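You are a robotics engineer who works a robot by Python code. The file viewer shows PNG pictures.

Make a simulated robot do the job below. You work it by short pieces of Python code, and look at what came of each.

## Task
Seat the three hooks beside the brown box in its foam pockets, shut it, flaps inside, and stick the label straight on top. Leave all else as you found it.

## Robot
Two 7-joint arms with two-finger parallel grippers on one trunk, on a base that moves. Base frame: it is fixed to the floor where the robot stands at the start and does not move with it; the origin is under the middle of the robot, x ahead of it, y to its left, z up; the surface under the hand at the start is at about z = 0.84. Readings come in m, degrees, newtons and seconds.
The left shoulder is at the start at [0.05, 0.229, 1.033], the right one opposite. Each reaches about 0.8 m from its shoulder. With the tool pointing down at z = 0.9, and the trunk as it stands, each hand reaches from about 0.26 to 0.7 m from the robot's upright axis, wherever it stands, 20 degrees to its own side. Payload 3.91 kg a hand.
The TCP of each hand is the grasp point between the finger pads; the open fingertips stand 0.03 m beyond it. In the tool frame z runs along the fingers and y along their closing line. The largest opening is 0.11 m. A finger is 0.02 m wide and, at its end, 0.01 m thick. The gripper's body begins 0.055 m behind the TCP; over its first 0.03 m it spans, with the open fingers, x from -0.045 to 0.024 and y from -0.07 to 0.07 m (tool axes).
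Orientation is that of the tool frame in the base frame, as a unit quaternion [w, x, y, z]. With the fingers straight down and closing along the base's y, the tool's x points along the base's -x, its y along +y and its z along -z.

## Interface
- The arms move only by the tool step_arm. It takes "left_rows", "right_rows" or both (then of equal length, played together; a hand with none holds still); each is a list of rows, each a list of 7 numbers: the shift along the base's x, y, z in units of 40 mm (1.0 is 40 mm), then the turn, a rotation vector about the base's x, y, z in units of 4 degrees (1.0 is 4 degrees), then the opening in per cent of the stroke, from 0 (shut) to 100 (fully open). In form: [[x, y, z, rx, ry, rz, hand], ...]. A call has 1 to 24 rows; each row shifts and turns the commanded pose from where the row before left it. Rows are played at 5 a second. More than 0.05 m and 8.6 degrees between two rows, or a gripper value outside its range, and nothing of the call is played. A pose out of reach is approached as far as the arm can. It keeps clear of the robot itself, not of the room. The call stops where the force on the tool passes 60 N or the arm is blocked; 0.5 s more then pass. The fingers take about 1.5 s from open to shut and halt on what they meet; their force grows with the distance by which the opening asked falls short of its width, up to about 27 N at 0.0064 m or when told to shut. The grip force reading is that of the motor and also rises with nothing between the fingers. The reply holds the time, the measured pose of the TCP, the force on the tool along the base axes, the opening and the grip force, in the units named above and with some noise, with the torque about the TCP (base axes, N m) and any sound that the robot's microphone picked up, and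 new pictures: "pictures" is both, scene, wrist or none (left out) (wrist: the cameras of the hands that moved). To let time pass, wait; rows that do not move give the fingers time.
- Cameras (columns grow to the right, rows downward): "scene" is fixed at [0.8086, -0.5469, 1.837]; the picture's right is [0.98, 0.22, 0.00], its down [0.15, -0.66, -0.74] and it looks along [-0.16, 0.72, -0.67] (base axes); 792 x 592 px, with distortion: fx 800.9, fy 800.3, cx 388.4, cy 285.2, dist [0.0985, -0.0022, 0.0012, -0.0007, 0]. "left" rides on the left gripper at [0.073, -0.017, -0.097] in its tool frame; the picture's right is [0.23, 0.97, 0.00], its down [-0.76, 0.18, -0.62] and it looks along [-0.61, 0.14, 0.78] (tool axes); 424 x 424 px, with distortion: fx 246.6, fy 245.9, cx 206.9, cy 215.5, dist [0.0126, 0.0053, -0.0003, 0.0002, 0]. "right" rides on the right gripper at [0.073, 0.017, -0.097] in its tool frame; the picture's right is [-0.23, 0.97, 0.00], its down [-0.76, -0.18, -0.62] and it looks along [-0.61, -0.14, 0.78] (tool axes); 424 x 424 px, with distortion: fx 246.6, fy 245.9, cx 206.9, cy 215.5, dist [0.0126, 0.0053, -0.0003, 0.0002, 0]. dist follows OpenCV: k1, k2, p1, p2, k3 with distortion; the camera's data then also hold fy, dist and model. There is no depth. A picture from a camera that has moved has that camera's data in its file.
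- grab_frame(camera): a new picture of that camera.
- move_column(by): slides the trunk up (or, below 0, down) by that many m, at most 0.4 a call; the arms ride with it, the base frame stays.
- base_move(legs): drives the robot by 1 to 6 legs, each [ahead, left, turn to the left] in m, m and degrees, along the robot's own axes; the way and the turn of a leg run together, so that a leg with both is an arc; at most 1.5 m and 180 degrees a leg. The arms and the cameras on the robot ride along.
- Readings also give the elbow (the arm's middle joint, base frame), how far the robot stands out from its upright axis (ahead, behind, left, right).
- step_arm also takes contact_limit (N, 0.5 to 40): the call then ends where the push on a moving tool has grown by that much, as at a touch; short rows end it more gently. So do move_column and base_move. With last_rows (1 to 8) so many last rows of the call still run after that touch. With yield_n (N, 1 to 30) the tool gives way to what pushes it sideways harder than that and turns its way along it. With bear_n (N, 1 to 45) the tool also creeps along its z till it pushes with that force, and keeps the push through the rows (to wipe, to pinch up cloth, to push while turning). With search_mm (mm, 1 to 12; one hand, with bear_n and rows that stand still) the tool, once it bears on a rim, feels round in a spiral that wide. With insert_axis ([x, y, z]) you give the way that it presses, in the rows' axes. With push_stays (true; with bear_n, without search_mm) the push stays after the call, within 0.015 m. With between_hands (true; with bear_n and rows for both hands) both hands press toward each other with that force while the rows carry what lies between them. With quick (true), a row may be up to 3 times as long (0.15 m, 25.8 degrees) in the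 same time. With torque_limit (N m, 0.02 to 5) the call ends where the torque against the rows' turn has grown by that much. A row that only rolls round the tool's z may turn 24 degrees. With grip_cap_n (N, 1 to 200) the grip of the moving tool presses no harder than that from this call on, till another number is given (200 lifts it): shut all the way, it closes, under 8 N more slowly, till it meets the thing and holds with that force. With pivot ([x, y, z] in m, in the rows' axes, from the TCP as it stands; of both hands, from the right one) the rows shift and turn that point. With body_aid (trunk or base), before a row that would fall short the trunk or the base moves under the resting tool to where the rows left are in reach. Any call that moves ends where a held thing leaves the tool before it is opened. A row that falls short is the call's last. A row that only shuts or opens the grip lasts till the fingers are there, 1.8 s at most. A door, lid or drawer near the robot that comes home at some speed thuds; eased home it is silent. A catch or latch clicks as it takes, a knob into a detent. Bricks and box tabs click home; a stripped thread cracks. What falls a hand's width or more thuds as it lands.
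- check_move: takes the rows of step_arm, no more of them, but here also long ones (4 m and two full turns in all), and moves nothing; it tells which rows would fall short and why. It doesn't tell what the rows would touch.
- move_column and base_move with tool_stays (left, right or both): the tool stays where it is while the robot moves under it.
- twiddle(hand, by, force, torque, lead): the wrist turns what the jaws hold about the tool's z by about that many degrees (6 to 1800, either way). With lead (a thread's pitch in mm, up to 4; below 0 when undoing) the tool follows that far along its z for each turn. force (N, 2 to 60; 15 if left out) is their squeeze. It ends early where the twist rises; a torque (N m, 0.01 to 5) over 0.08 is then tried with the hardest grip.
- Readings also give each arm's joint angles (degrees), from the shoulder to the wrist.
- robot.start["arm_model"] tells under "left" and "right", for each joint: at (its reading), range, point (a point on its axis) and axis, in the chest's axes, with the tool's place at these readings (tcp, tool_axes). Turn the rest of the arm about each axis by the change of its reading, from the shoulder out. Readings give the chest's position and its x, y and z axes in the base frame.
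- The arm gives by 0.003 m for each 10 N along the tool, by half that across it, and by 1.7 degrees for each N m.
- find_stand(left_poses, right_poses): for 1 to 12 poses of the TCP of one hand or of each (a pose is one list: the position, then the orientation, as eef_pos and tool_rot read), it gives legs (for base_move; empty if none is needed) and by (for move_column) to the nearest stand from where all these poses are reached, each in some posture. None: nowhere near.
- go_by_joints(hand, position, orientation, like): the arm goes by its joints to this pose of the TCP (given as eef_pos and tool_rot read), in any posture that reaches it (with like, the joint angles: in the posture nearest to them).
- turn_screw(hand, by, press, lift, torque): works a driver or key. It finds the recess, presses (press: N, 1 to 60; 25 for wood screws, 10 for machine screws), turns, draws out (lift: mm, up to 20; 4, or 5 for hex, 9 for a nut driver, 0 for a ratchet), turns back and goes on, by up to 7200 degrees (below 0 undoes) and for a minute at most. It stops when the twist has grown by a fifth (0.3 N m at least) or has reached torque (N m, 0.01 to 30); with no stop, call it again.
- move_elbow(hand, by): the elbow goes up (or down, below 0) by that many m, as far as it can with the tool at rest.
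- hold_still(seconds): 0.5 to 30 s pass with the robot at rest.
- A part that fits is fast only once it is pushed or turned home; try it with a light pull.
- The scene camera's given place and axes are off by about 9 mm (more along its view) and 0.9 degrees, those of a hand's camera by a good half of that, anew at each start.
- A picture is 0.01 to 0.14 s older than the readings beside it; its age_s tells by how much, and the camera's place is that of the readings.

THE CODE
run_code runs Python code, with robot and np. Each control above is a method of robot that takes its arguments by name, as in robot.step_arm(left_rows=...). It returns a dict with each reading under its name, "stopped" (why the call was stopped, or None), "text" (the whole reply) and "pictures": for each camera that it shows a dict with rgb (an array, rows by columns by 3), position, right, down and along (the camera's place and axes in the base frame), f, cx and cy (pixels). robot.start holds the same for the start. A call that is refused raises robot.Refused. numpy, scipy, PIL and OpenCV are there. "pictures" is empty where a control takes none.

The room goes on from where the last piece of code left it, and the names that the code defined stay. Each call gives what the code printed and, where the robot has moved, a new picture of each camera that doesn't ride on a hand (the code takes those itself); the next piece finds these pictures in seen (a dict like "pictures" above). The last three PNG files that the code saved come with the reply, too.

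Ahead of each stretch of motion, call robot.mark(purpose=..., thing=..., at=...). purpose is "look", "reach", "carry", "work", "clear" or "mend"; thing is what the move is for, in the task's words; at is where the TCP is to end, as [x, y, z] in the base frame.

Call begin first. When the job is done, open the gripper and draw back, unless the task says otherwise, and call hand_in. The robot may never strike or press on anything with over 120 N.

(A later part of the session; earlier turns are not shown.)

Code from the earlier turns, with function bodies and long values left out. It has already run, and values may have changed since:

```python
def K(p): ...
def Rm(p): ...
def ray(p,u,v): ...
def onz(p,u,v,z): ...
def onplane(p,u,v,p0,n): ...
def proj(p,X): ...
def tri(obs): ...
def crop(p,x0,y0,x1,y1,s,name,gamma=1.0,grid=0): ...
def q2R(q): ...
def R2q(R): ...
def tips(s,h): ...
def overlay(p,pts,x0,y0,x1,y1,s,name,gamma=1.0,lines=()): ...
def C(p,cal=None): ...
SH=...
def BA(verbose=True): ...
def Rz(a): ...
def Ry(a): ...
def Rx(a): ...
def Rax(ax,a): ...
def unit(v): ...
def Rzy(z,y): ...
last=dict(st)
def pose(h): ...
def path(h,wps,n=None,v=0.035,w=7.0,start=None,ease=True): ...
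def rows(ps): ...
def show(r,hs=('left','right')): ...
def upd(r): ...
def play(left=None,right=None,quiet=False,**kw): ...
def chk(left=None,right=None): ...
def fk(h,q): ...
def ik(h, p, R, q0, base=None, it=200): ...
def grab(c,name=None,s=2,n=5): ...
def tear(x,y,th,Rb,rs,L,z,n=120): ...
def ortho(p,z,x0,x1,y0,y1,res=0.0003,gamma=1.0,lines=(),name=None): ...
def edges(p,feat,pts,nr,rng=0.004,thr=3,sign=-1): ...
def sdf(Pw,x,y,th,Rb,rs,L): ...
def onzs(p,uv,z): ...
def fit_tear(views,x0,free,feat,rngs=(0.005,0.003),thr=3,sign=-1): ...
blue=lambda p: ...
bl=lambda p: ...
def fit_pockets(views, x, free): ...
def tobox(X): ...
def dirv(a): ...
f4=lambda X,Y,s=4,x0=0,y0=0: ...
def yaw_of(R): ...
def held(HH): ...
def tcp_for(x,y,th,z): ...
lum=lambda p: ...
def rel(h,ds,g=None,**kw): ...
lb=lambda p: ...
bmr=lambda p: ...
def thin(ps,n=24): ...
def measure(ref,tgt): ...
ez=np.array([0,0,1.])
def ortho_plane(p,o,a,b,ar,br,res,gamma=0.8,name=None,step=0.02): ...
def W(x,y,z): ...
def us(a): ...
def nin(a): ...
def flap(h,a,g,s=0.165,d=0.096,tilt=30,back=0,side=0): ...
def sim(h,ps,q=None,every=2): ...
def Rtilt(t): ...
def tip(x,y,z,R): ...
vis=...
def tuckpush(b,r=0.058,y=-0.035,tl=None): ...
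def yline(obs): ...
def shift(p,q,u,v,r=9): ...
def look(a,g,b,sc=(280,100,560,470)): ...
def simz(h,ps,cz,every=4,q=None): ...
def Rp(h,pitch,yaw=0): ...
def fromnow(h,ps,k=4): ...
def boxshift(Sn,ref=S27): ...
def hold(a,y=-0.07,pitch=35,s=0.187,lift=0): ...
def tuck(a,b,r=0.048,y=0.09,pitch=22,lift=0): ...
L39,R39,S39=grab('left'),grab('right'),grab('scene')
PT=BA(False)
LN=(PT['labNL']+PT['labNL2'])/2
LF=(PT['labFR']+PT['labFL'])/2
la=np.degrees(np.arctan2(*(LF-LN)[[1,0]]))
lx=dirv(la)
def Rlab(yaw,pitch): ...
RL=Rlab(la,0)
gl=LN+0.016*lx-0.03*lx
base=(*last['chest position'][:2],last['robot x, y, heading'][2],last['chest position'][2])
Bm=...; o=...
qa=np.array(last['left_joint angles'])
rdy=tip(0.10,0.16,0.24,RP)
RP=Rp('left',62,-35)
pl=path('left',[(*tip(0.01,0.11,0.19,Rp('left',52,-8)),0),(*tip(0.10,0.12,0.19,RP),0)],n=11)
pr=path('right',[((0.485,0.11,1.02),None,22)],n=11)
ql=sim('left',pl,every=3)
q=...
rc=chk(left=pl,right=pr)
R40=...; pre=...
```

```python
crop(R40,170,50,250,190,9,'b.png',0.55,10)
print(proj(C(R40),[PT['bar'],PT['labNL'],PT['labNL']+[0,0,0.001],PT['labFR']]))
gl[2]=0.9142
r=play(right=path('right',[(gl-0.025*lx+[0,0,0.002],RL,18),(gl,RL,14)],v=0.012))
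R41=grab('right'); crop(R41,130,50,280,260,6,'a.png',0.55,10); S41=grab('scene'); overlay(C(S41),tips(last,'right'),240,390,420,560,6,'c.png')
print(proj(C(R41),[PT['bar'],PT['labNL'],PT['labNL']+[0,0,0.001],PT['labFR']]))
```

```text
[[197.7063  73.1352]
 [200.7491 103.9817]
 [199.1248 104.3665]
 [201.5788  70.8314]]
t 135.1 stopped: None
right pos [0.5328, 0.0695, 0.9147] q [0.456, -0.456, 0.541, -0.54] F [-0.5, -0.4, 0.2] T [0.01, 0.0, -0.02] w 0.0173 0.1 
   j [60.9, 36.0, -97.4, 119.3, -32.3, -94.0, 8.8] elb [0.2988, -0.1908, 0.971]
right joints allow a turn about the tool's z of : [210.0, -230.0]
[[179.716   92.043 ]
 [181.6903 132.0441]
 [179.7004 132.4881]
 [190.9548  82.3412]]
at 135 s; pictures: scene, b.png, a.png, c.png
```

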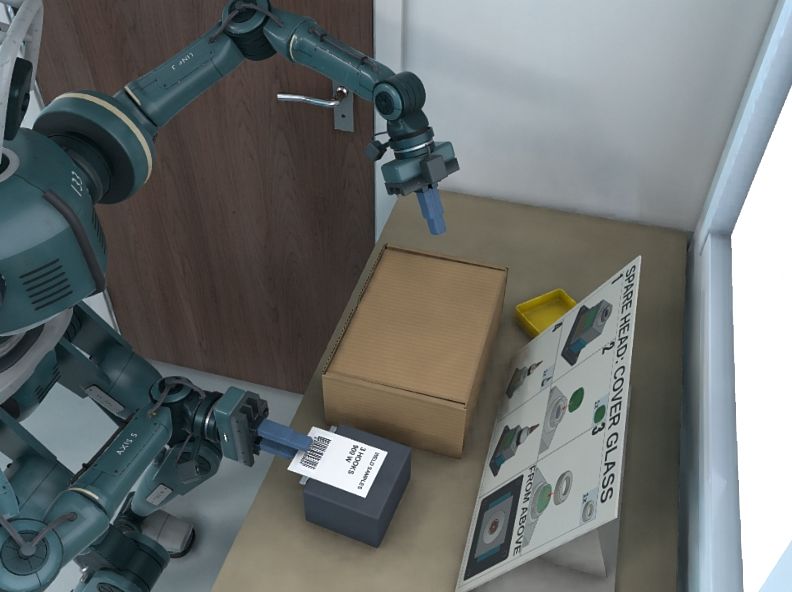

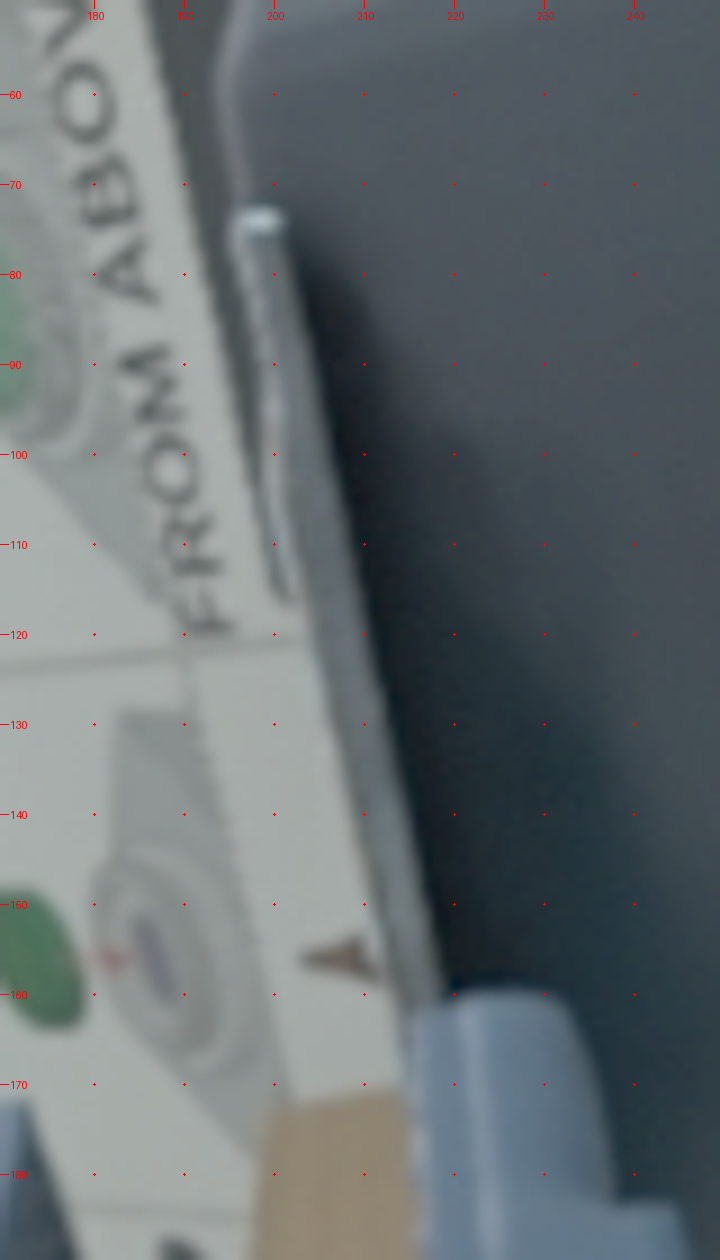

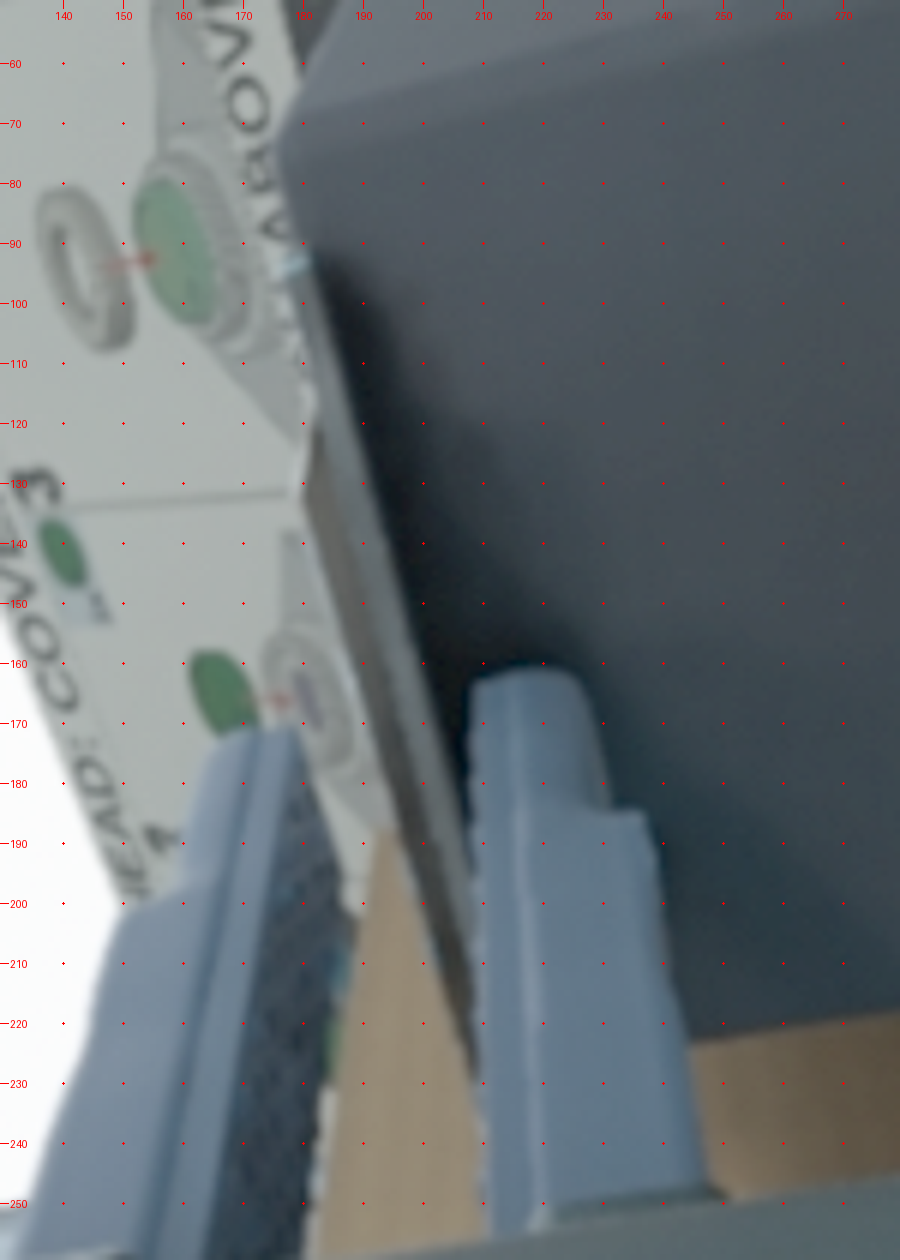

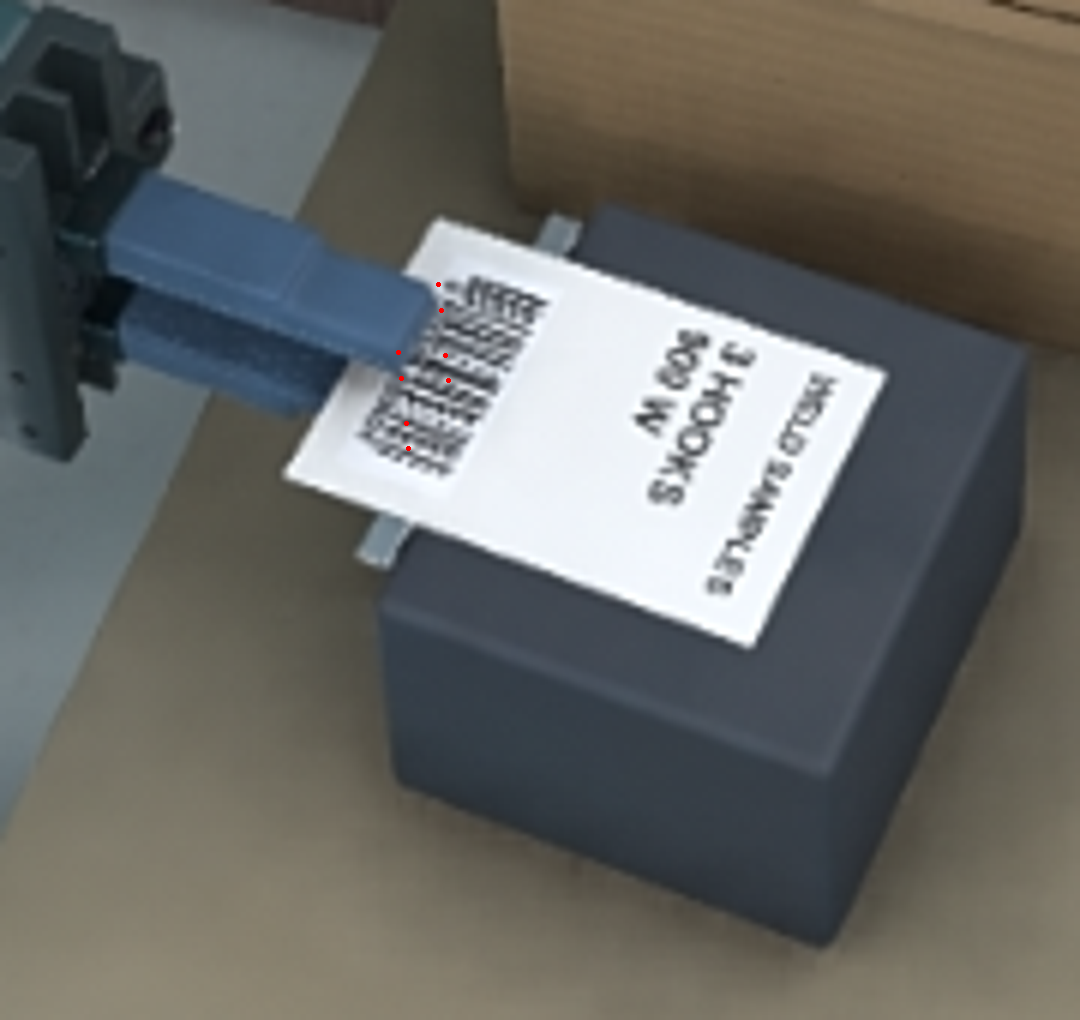

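```python
r=rel('right',[(0,0,0)],g=0)
R42=grab('right')
robot.mark(purpose='carry',thing='label',at=tip(0.063,0,0.13,Rlab(-3.75,9))[0].tolist())
r=rel('right',[(0,0,0.003)]*4,contact_limit=6)
R43=grab('right'); crop(R43,100,20,280,260,5,'a.png',0.55,10); S43=grab('scene'); crop(S43,240,390,420,560,6,'c.png')
```

```text
t 135.9 stopped: None
right pos [0.5325, 0.0708, 0.9155] q [-0.457, 0.454, -0.54, 0.541] F [0.7, -0.1, 0.3] T [-0.02, -0.09, 0.04] w 0.0 26.1 
   j [60.9, 35.8, -97.4, 119.2, -32.4, -94.1, 8.7] elb [0.2991, -0.189, 0.9712]
left_mean force : [-0.09, -0.19, 0.06]
right_mean force : [-0.25, -0.02, 0.36]
right joints allow a turn about the tool's z of : [210.0, -230.0]
t 137.1 stopped: None
right pos [0.5323, 0.0703, 0.9265] q [0.456, -0.457, 0.54, -0.54] F [0.4, -0.4, -0.1] T [-0.02, -0.01, -0.01] w 0.0 26.0 
   j [61.8, 36.2, -96.3, 120.7, -31.0, -94.4, 7.3] elb [0.2998, -0.1926, 0.9738]
right joints allow a turn about the tool's z of : [210.0, -230.0]
at 137 s; pictures: scene, a.png, c.png
```

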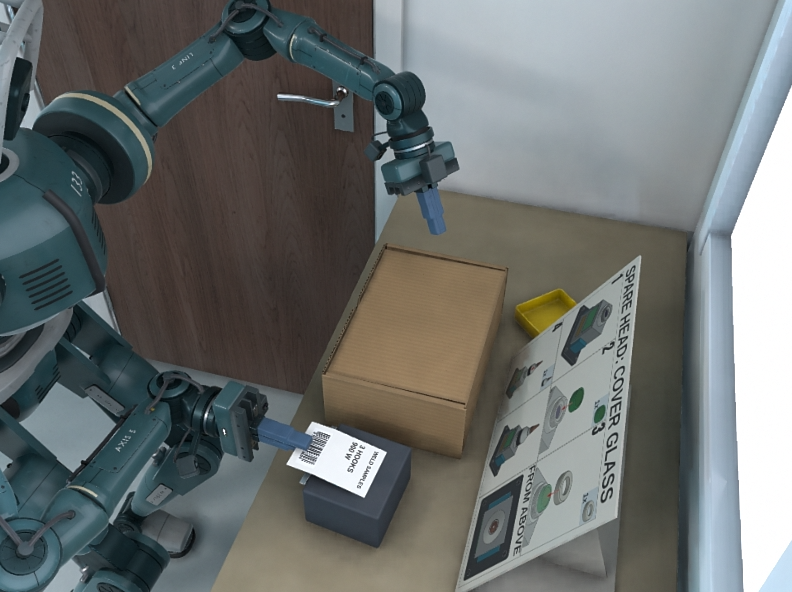

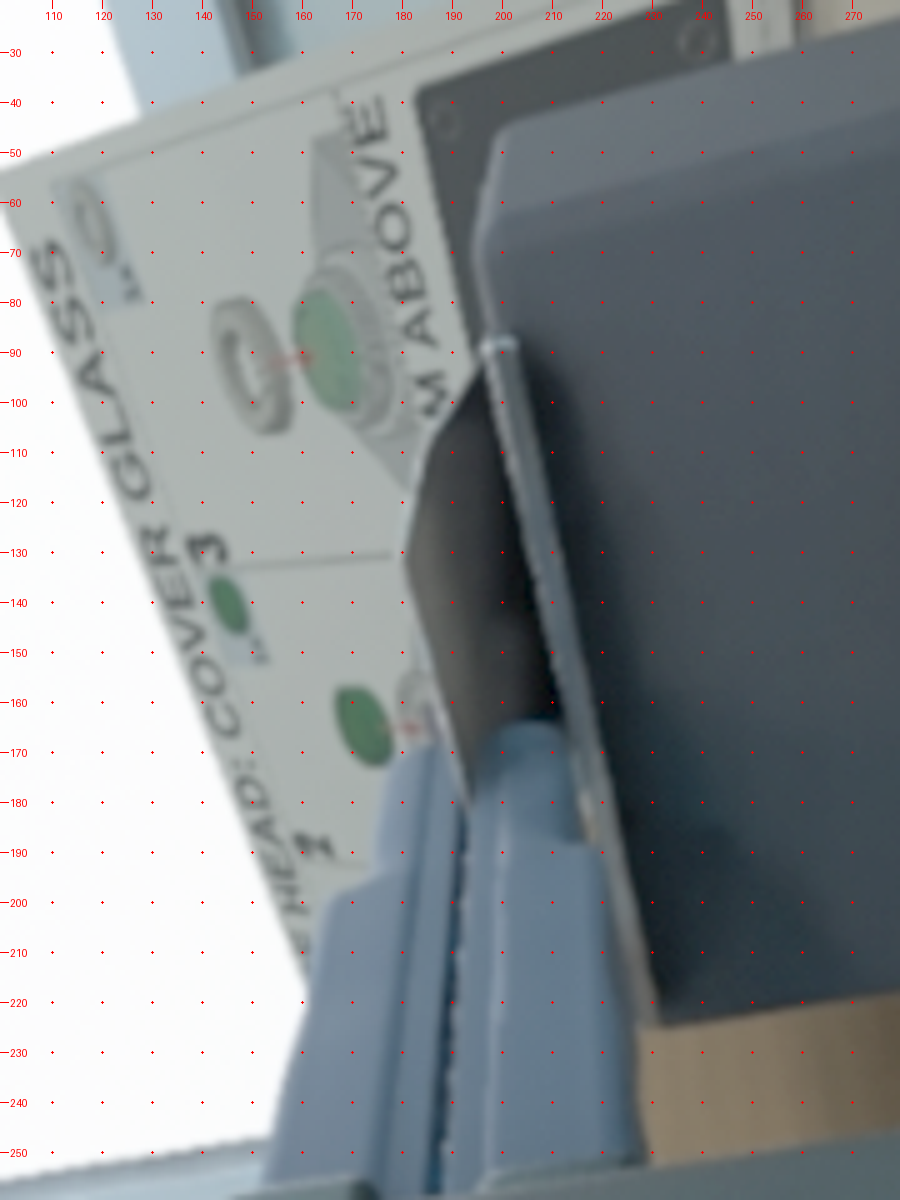

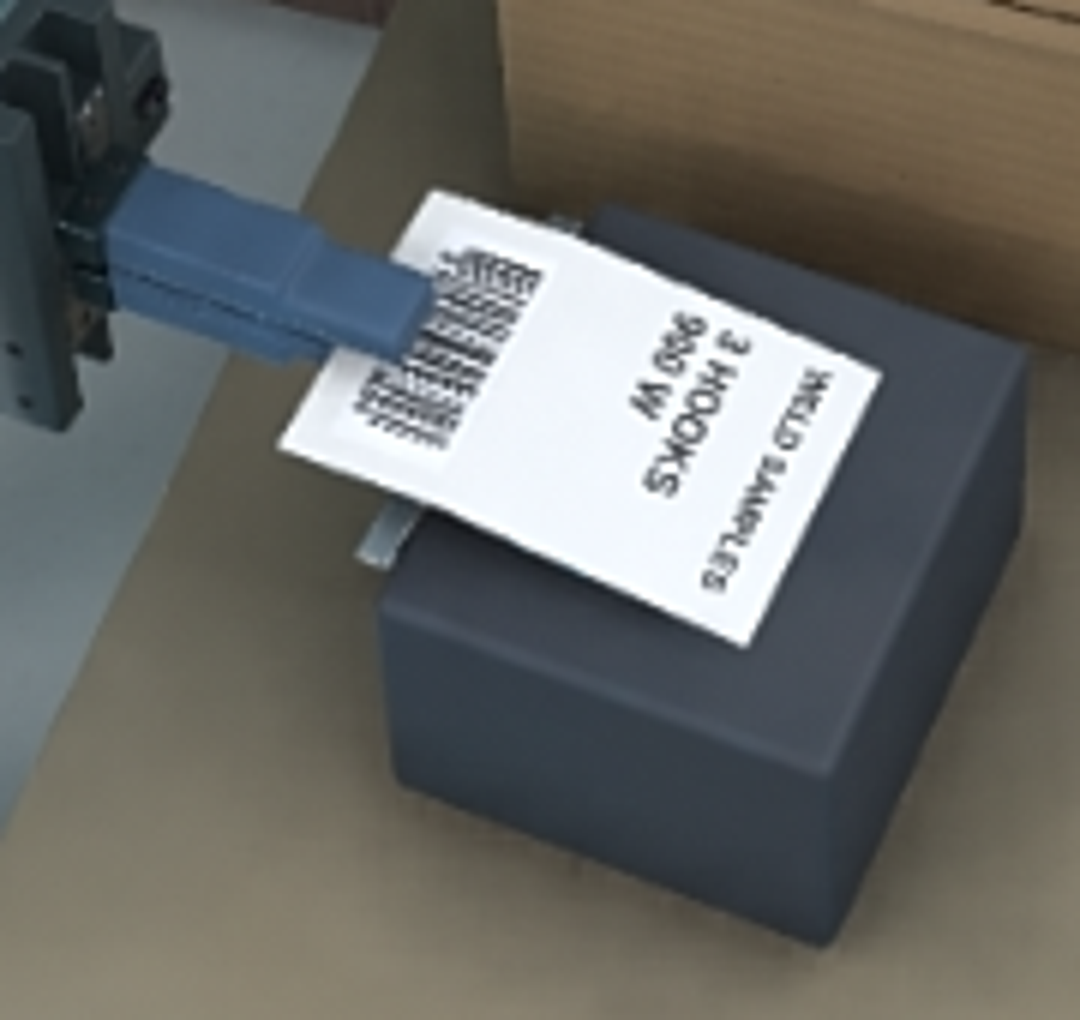

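```python
p,R=pose('right')
r=play(right=path('right',[(p+[0.001,0,0.035],RL,0),(p+[0.01,0.0,0.1],Rlab(-3.75,0),0)],v=0.016))
R44=grab('right'); crop(R44,60,0,360,260,5,'a.png',0.7,20); S44=grab('scene'); crop(S44,240,340,420,520,6,'c.png',1,20)
L44=grab('left'); crop(L44,0,0,424,300,3,'b.png',0.9)
```

```text
t 139.2 stopped: None
right pos [0.5416, 0.0694, 1.0272] q [-0.484, 0.482, -0.515, 0.518] F [0.7, -0.1, 0.0] T [0.03, 0.0, -0.01] w 0.0 25.4 
   j [72.6, 41.5, -88.4, 129.4, -16.5, -88.3, -0.5] elb [0.3052, -0.2145, 1.0301]
right joints allow a turn about the tool's z of : [240.0, -220.0]
at 139 s; pictures: scene, a.png, c.png, b.png
```

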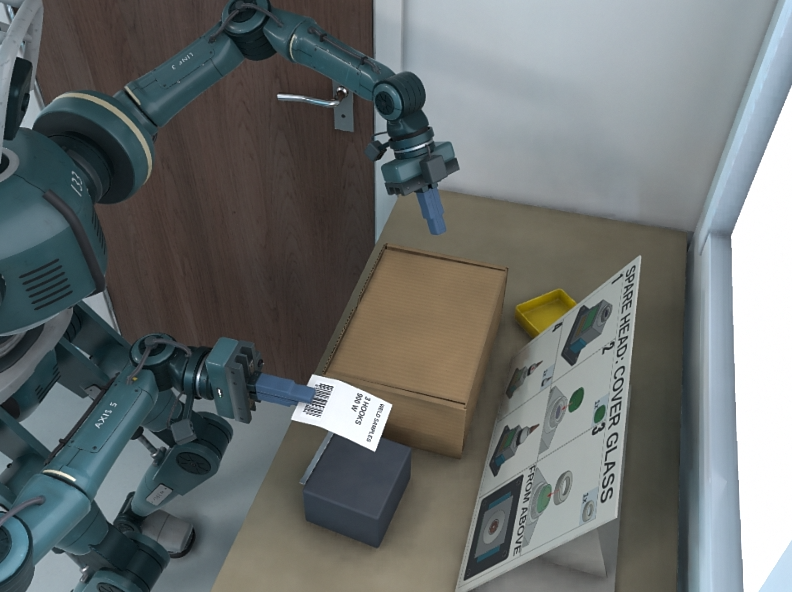

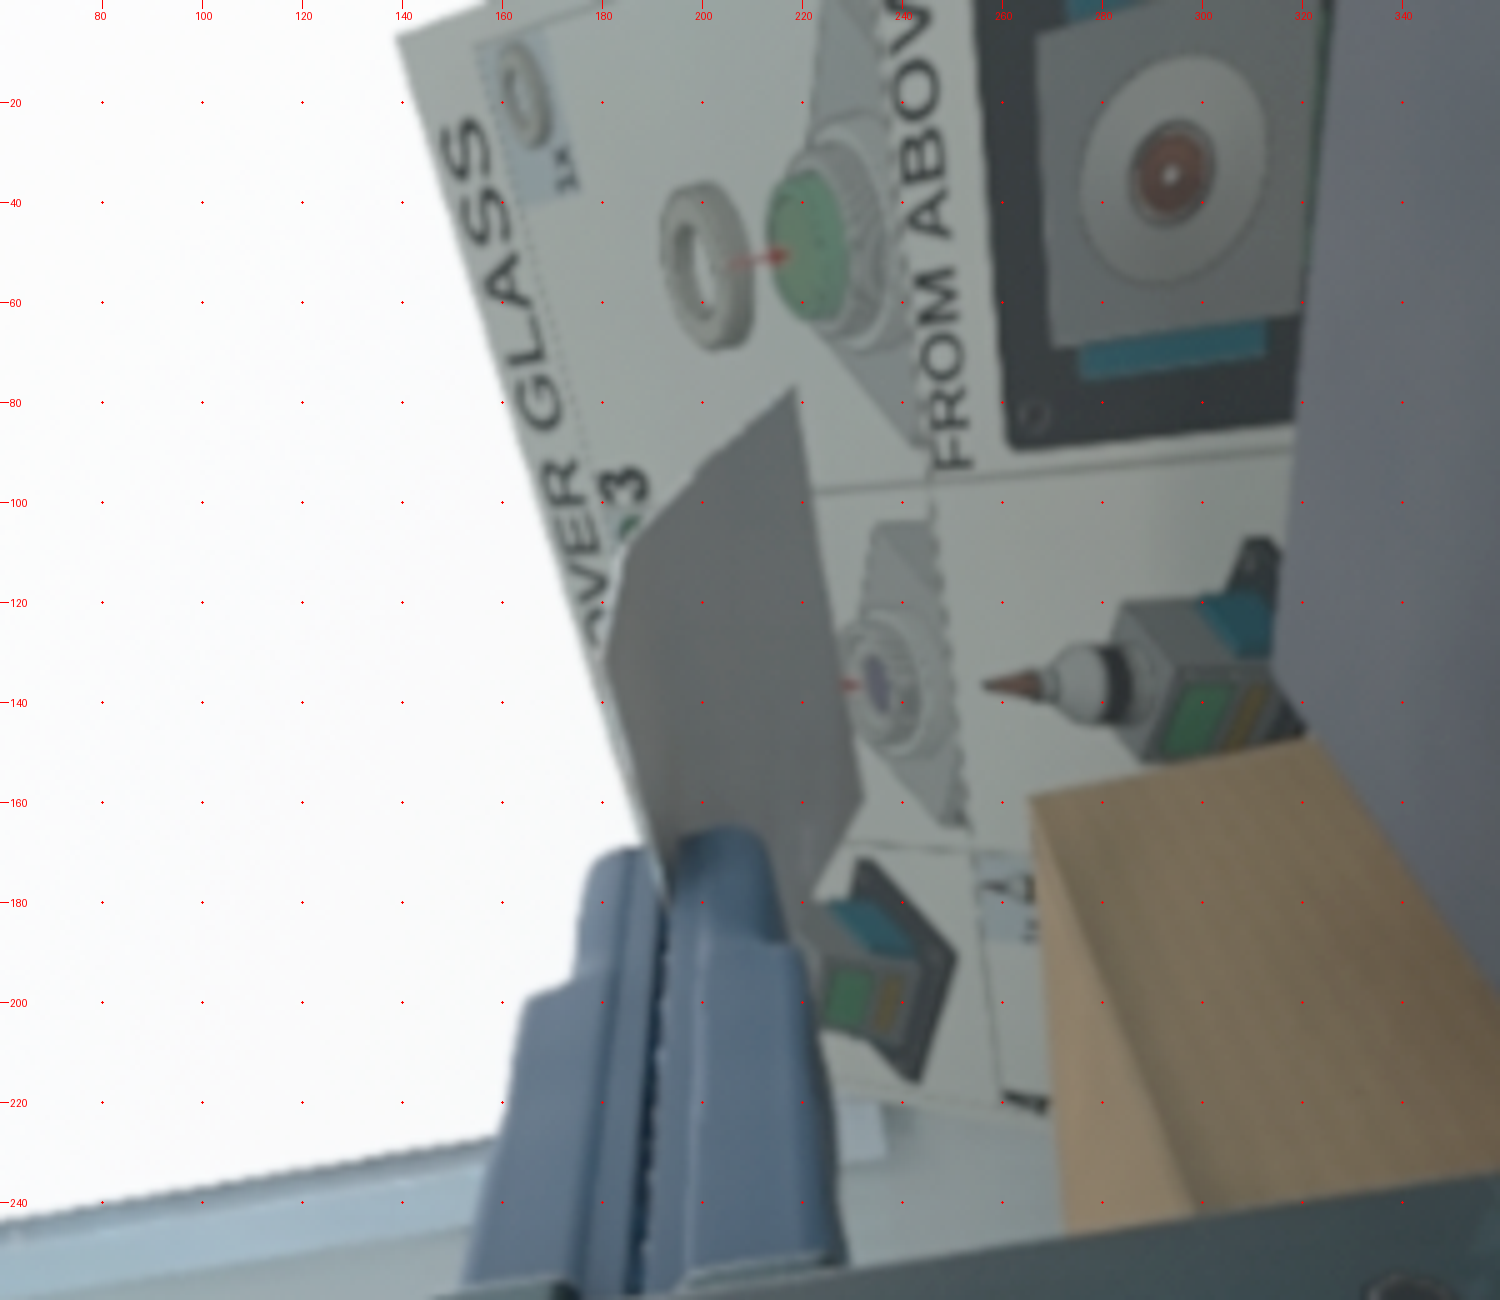

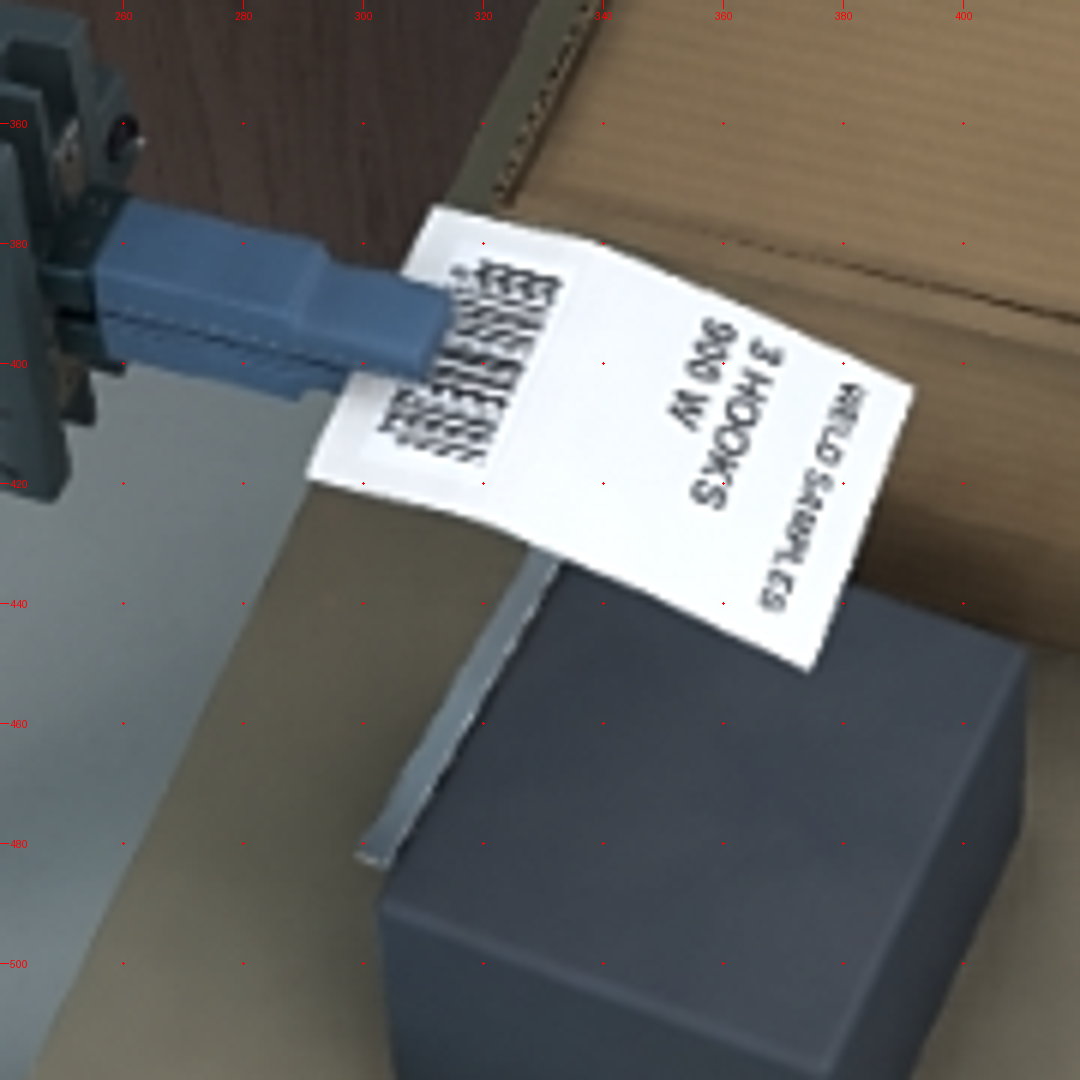

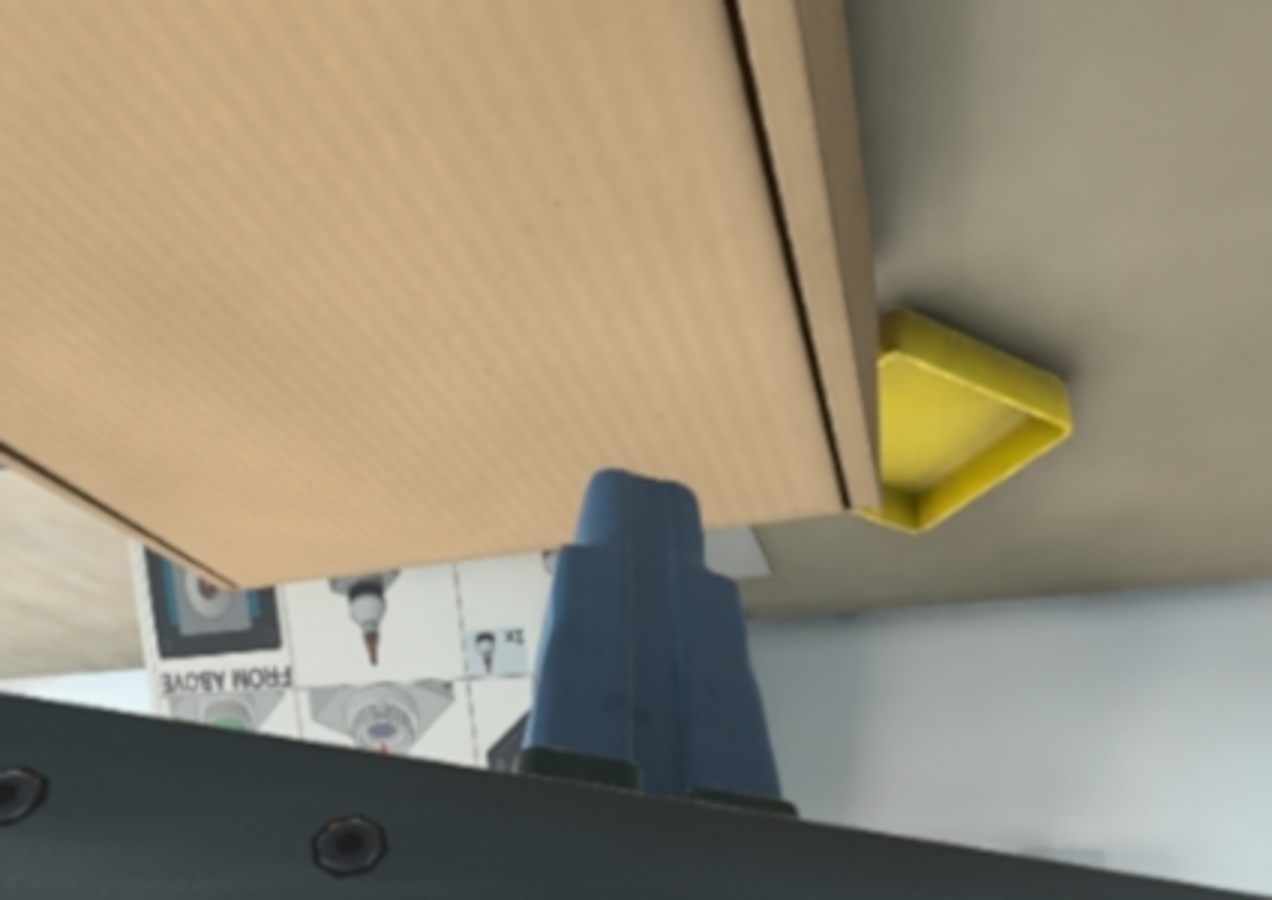

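```python
c=C(R44);S=C(S44); p,R=pose('right')
cs={}
for n,o_ in dict(NR=[(c,180.3,132),(S,290,419)],FR=[(c,218.7,76.3),(S,374.8,451.6)],FL=[(c,232.5,159.5),(S,392,403.8)]).items():
    X,res=tri(o_); cs[n]=X; print(n,tobox(X),R.T@(X-p),np.round(res,1).tolist())
print('yaw side',np.degrees(np.arctan2(*(cs['FR']-cs['NR'])[[1,0]])),'far edge',np.degrees(np.arctan2(*(cs['FL']-cs['FR'])[[1,0]]))-90)
a,b=onz(S,290,419,cs['NR'][2]),onz(S,311.5,373.6,cs['NR'][2]);print('near edge',np.degrees(np.arctan2(*(b-a)[[1,0]]))-90)
print('tool yaw',np.degrees(np.arctan2(R[1,2],R[0,2])))
S9=C(S39); cb=[onz(S9,*f4(X,Y,4,270,220),0.9572) for X,Y in [(207,622),(465,92),(954,190),(785,755)]]; print([tobox(x) for x in cb])
for bx,by in [(0.10,0.22),(0.12,0.22),(0.12,0.20),(0.10,0.19),(0.14,0.22)]:
    b_=(bx,by,base[2],base[3]); out=[]
    for pt_,yw in [(62,-35),(50,-40),(50,-55)]:
        q=last['left_joint angles']; q,e,el=ik('left',*tip(0.145,0.0,0.122,Rp('left',pt_,yw)),q,b_); out.append((round(e,3),q[[1,4,5]].round().tolist()))
    q=last['right_joint angles']
    for P_ in [tip(0.07,-0.1,0.17,Rlab(-3.75,0)),tip(0.064,0,0.132,Rlab(-3.75,5)),tip(0.03,0,0.135,Rlab(-3.75,5))]: q,e,el=ik('right',*P_,q,b_)
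    print(bx,by,out,'R',q.round(),round(e,3))
```

```text
NR [ 0.0108 -0.2856  0.1854] [0.0374 0.0019 0.0147] [[0.1, -0.3], [-0.0, -0.1]]
FR [ 0.122  -0.2858  0.1621] [0.0375 0.0257 0.1258] [[0.2, -0.6], [0.0, -0.4]]
FL [ 0.1216 -0.2094  0.1629] [-0.0389  0.0249  0.1253] [[-0.1, 0.2], [0.0, 0.1]]
yaw side -3.864232323038884 far edge -3.4802445589874083
near edge -3.252735594352302
tool yaw -3.8391804855458305
[array([-0.0004, -0.1537,  0.1172]), array([0.0028, 0.1545, 0.1172]), array([0.2132, 0.1525, 0.1172]), array([ 0.2107, -0.1524,  0.1172])]
0.1 0.22 [(np.float64(0.021), [144.0, 105.0, -50.0]), (np.float64(0.0), [142.0, 105.0, -33.0]), (np.float64(0.0), [142.0, 131.0, -36.0])] R [  67.   -7.  -92.   99.  -19. -106.   -3.] 0.0
0.12 0.22 [(np.float64(0.006), [144.0, 103.0, -51.0]), (np.float64(0.0), [141.0, 103.0, -31.0]), (np.float64(0.0), [141.0, 130.0, -34.0])] R [  66.   -8.  -93.  101.  -20. -110.   -4.] 0.0
0.12 0.2 [(np.float64(0.0), [142.0, 104.0, -51.0]), (np.float64(0.0), [140.0, 109.0, -28.0]), (np.float64(0.0), [138.0, 131.0, -35.0])] R [  66.  -12.  -93.   97.  -20. -109.   -3.] 0.0
0.1 0.19 [(np.float64(0.0), [144.0, 108.0, -50.0]), (np.float64(0.0), [140.0, 114.0, -30.0]), (np.float64(0.0), [138.0, 132.0, -38.0])] R [  67.  -13.  -92.   92.  -19. -105.   -2.] 0.0
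0.14 0.22 [(np.float64(0.0), [144.0, 103.0, -49.0]), (np.float64(0.0), [142.0, 103.0, -27.0]), (np.float64(0.0), [137.0, 122.0, -34.0])] R [  62.   -9.  -92.  104.  -25. -112.   -7.] 0.0
at 139 s; pictures: none, as the robot has not moved
```

```python
r=upd(robot.base_move(legs=[[0.058,-0.017,0]])); show(r); print(r['chest position'],r['robot x, y, heading'])
RL2=Rlab(-4.3,4)
pr=path('right',[(*tip(0.072,-0.1,0.18,Rlab(-4.2,2)),0),(*tip(0.066,0,0.162,RL2),0)],v=0.028)
def press(x,y,z,pitch=50,yaw=-45):
    R=Rp('left',pitch,yaw); return W(x,y,z)-0.01*R[:,0]-0.03*R[:,2],R
print(Rp('left',50,-45)[:,0])
pl=path('left',[(*press(0.148,0.06,0.165),0)],n=len(pr)-1)
rc=chk(left=pl+[(*press(0.148,0.0,0.14),0),(*press(0.148,0.0,0.113),0)],right=pr+[(*tip(0.064,0,0.135,RL2),0)]*2)
if 'every row' in rc['text']:
    r=play(left=pl,right=pr)
    R45=grab('right'); crop(R45,60,0,360,260,4,'a.png',0.7,20); S45=grab('scene'); crop(S45,300,220,520,420,6,'c.png',1,20)
    L45=grab('left'); crop(L45,0,0,424,300,3,'b.png',0.9,20)
```

```text
t 140.4 stopped: None
left pos [0.7157, 0.4192, 1.0559] q [0.229, 0.321, 0.915, -0.08] F [0.0, -1.2, -0.3] T [-0.02, 0.0, 0.01] w 0.0 21.7 
   j [-52.3, 139.2, 50.7, 77.8, 125.0, -57.2, -11.4] elb [0.3749, 0.6075, 1.2418]
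right pos [0.5989, 0.0495, 1.0261] q [-0.484, 0.481, -0.516, 0.518] F [-0.6, -0.2, 0.6] T [-0.03, 0.0, -0.02] w 0.0 25.3 
   j [72.6, 41.4, -88.4, 129.4, -16.5, -88.3, -0.4] elb [0.36, -0.2362, 1.0288]
[0.1011, 0.1993, 1.1015] [0.0994, 0.195, -3.5]
[-0.5051  0.5759 -0.6428]
every row is in reach
t 143.1 stopped: None
left pos [0.7059, 0.3739, 1.0342] q [0.314, 0.389, 0.855, -0.143] F [-0.4, -0.5, -0.3] T [0.0, 0.02, 0.0] w 0.0 21.8 
   j [-57.3, 133.9, 55.4, 87.2, 124.9, -43.2, -19.0] elb [0.3724, 0.627, 1.2138]
right pos [0.5973, 0.3147, 1.0048] q [0.464, -0.5, 0.536, -0.497] F [-0.7, 0.2, 0.2] T [-0.02, 0.0, 0.0] w 0.0 25.5 
   j [70.4, -10.4, -88.9, 90.6, -15.9, -101.2, -3.9] elb [0.4258, 0.0282, 0.9988]
left joints allow a turn about the tool's z of : [150.0, -210.0]
right joints allow a turn about the tool's z of : [170.0, -210.0]
at 143 s; pictures: scene, a.png, c.png, b.png
```

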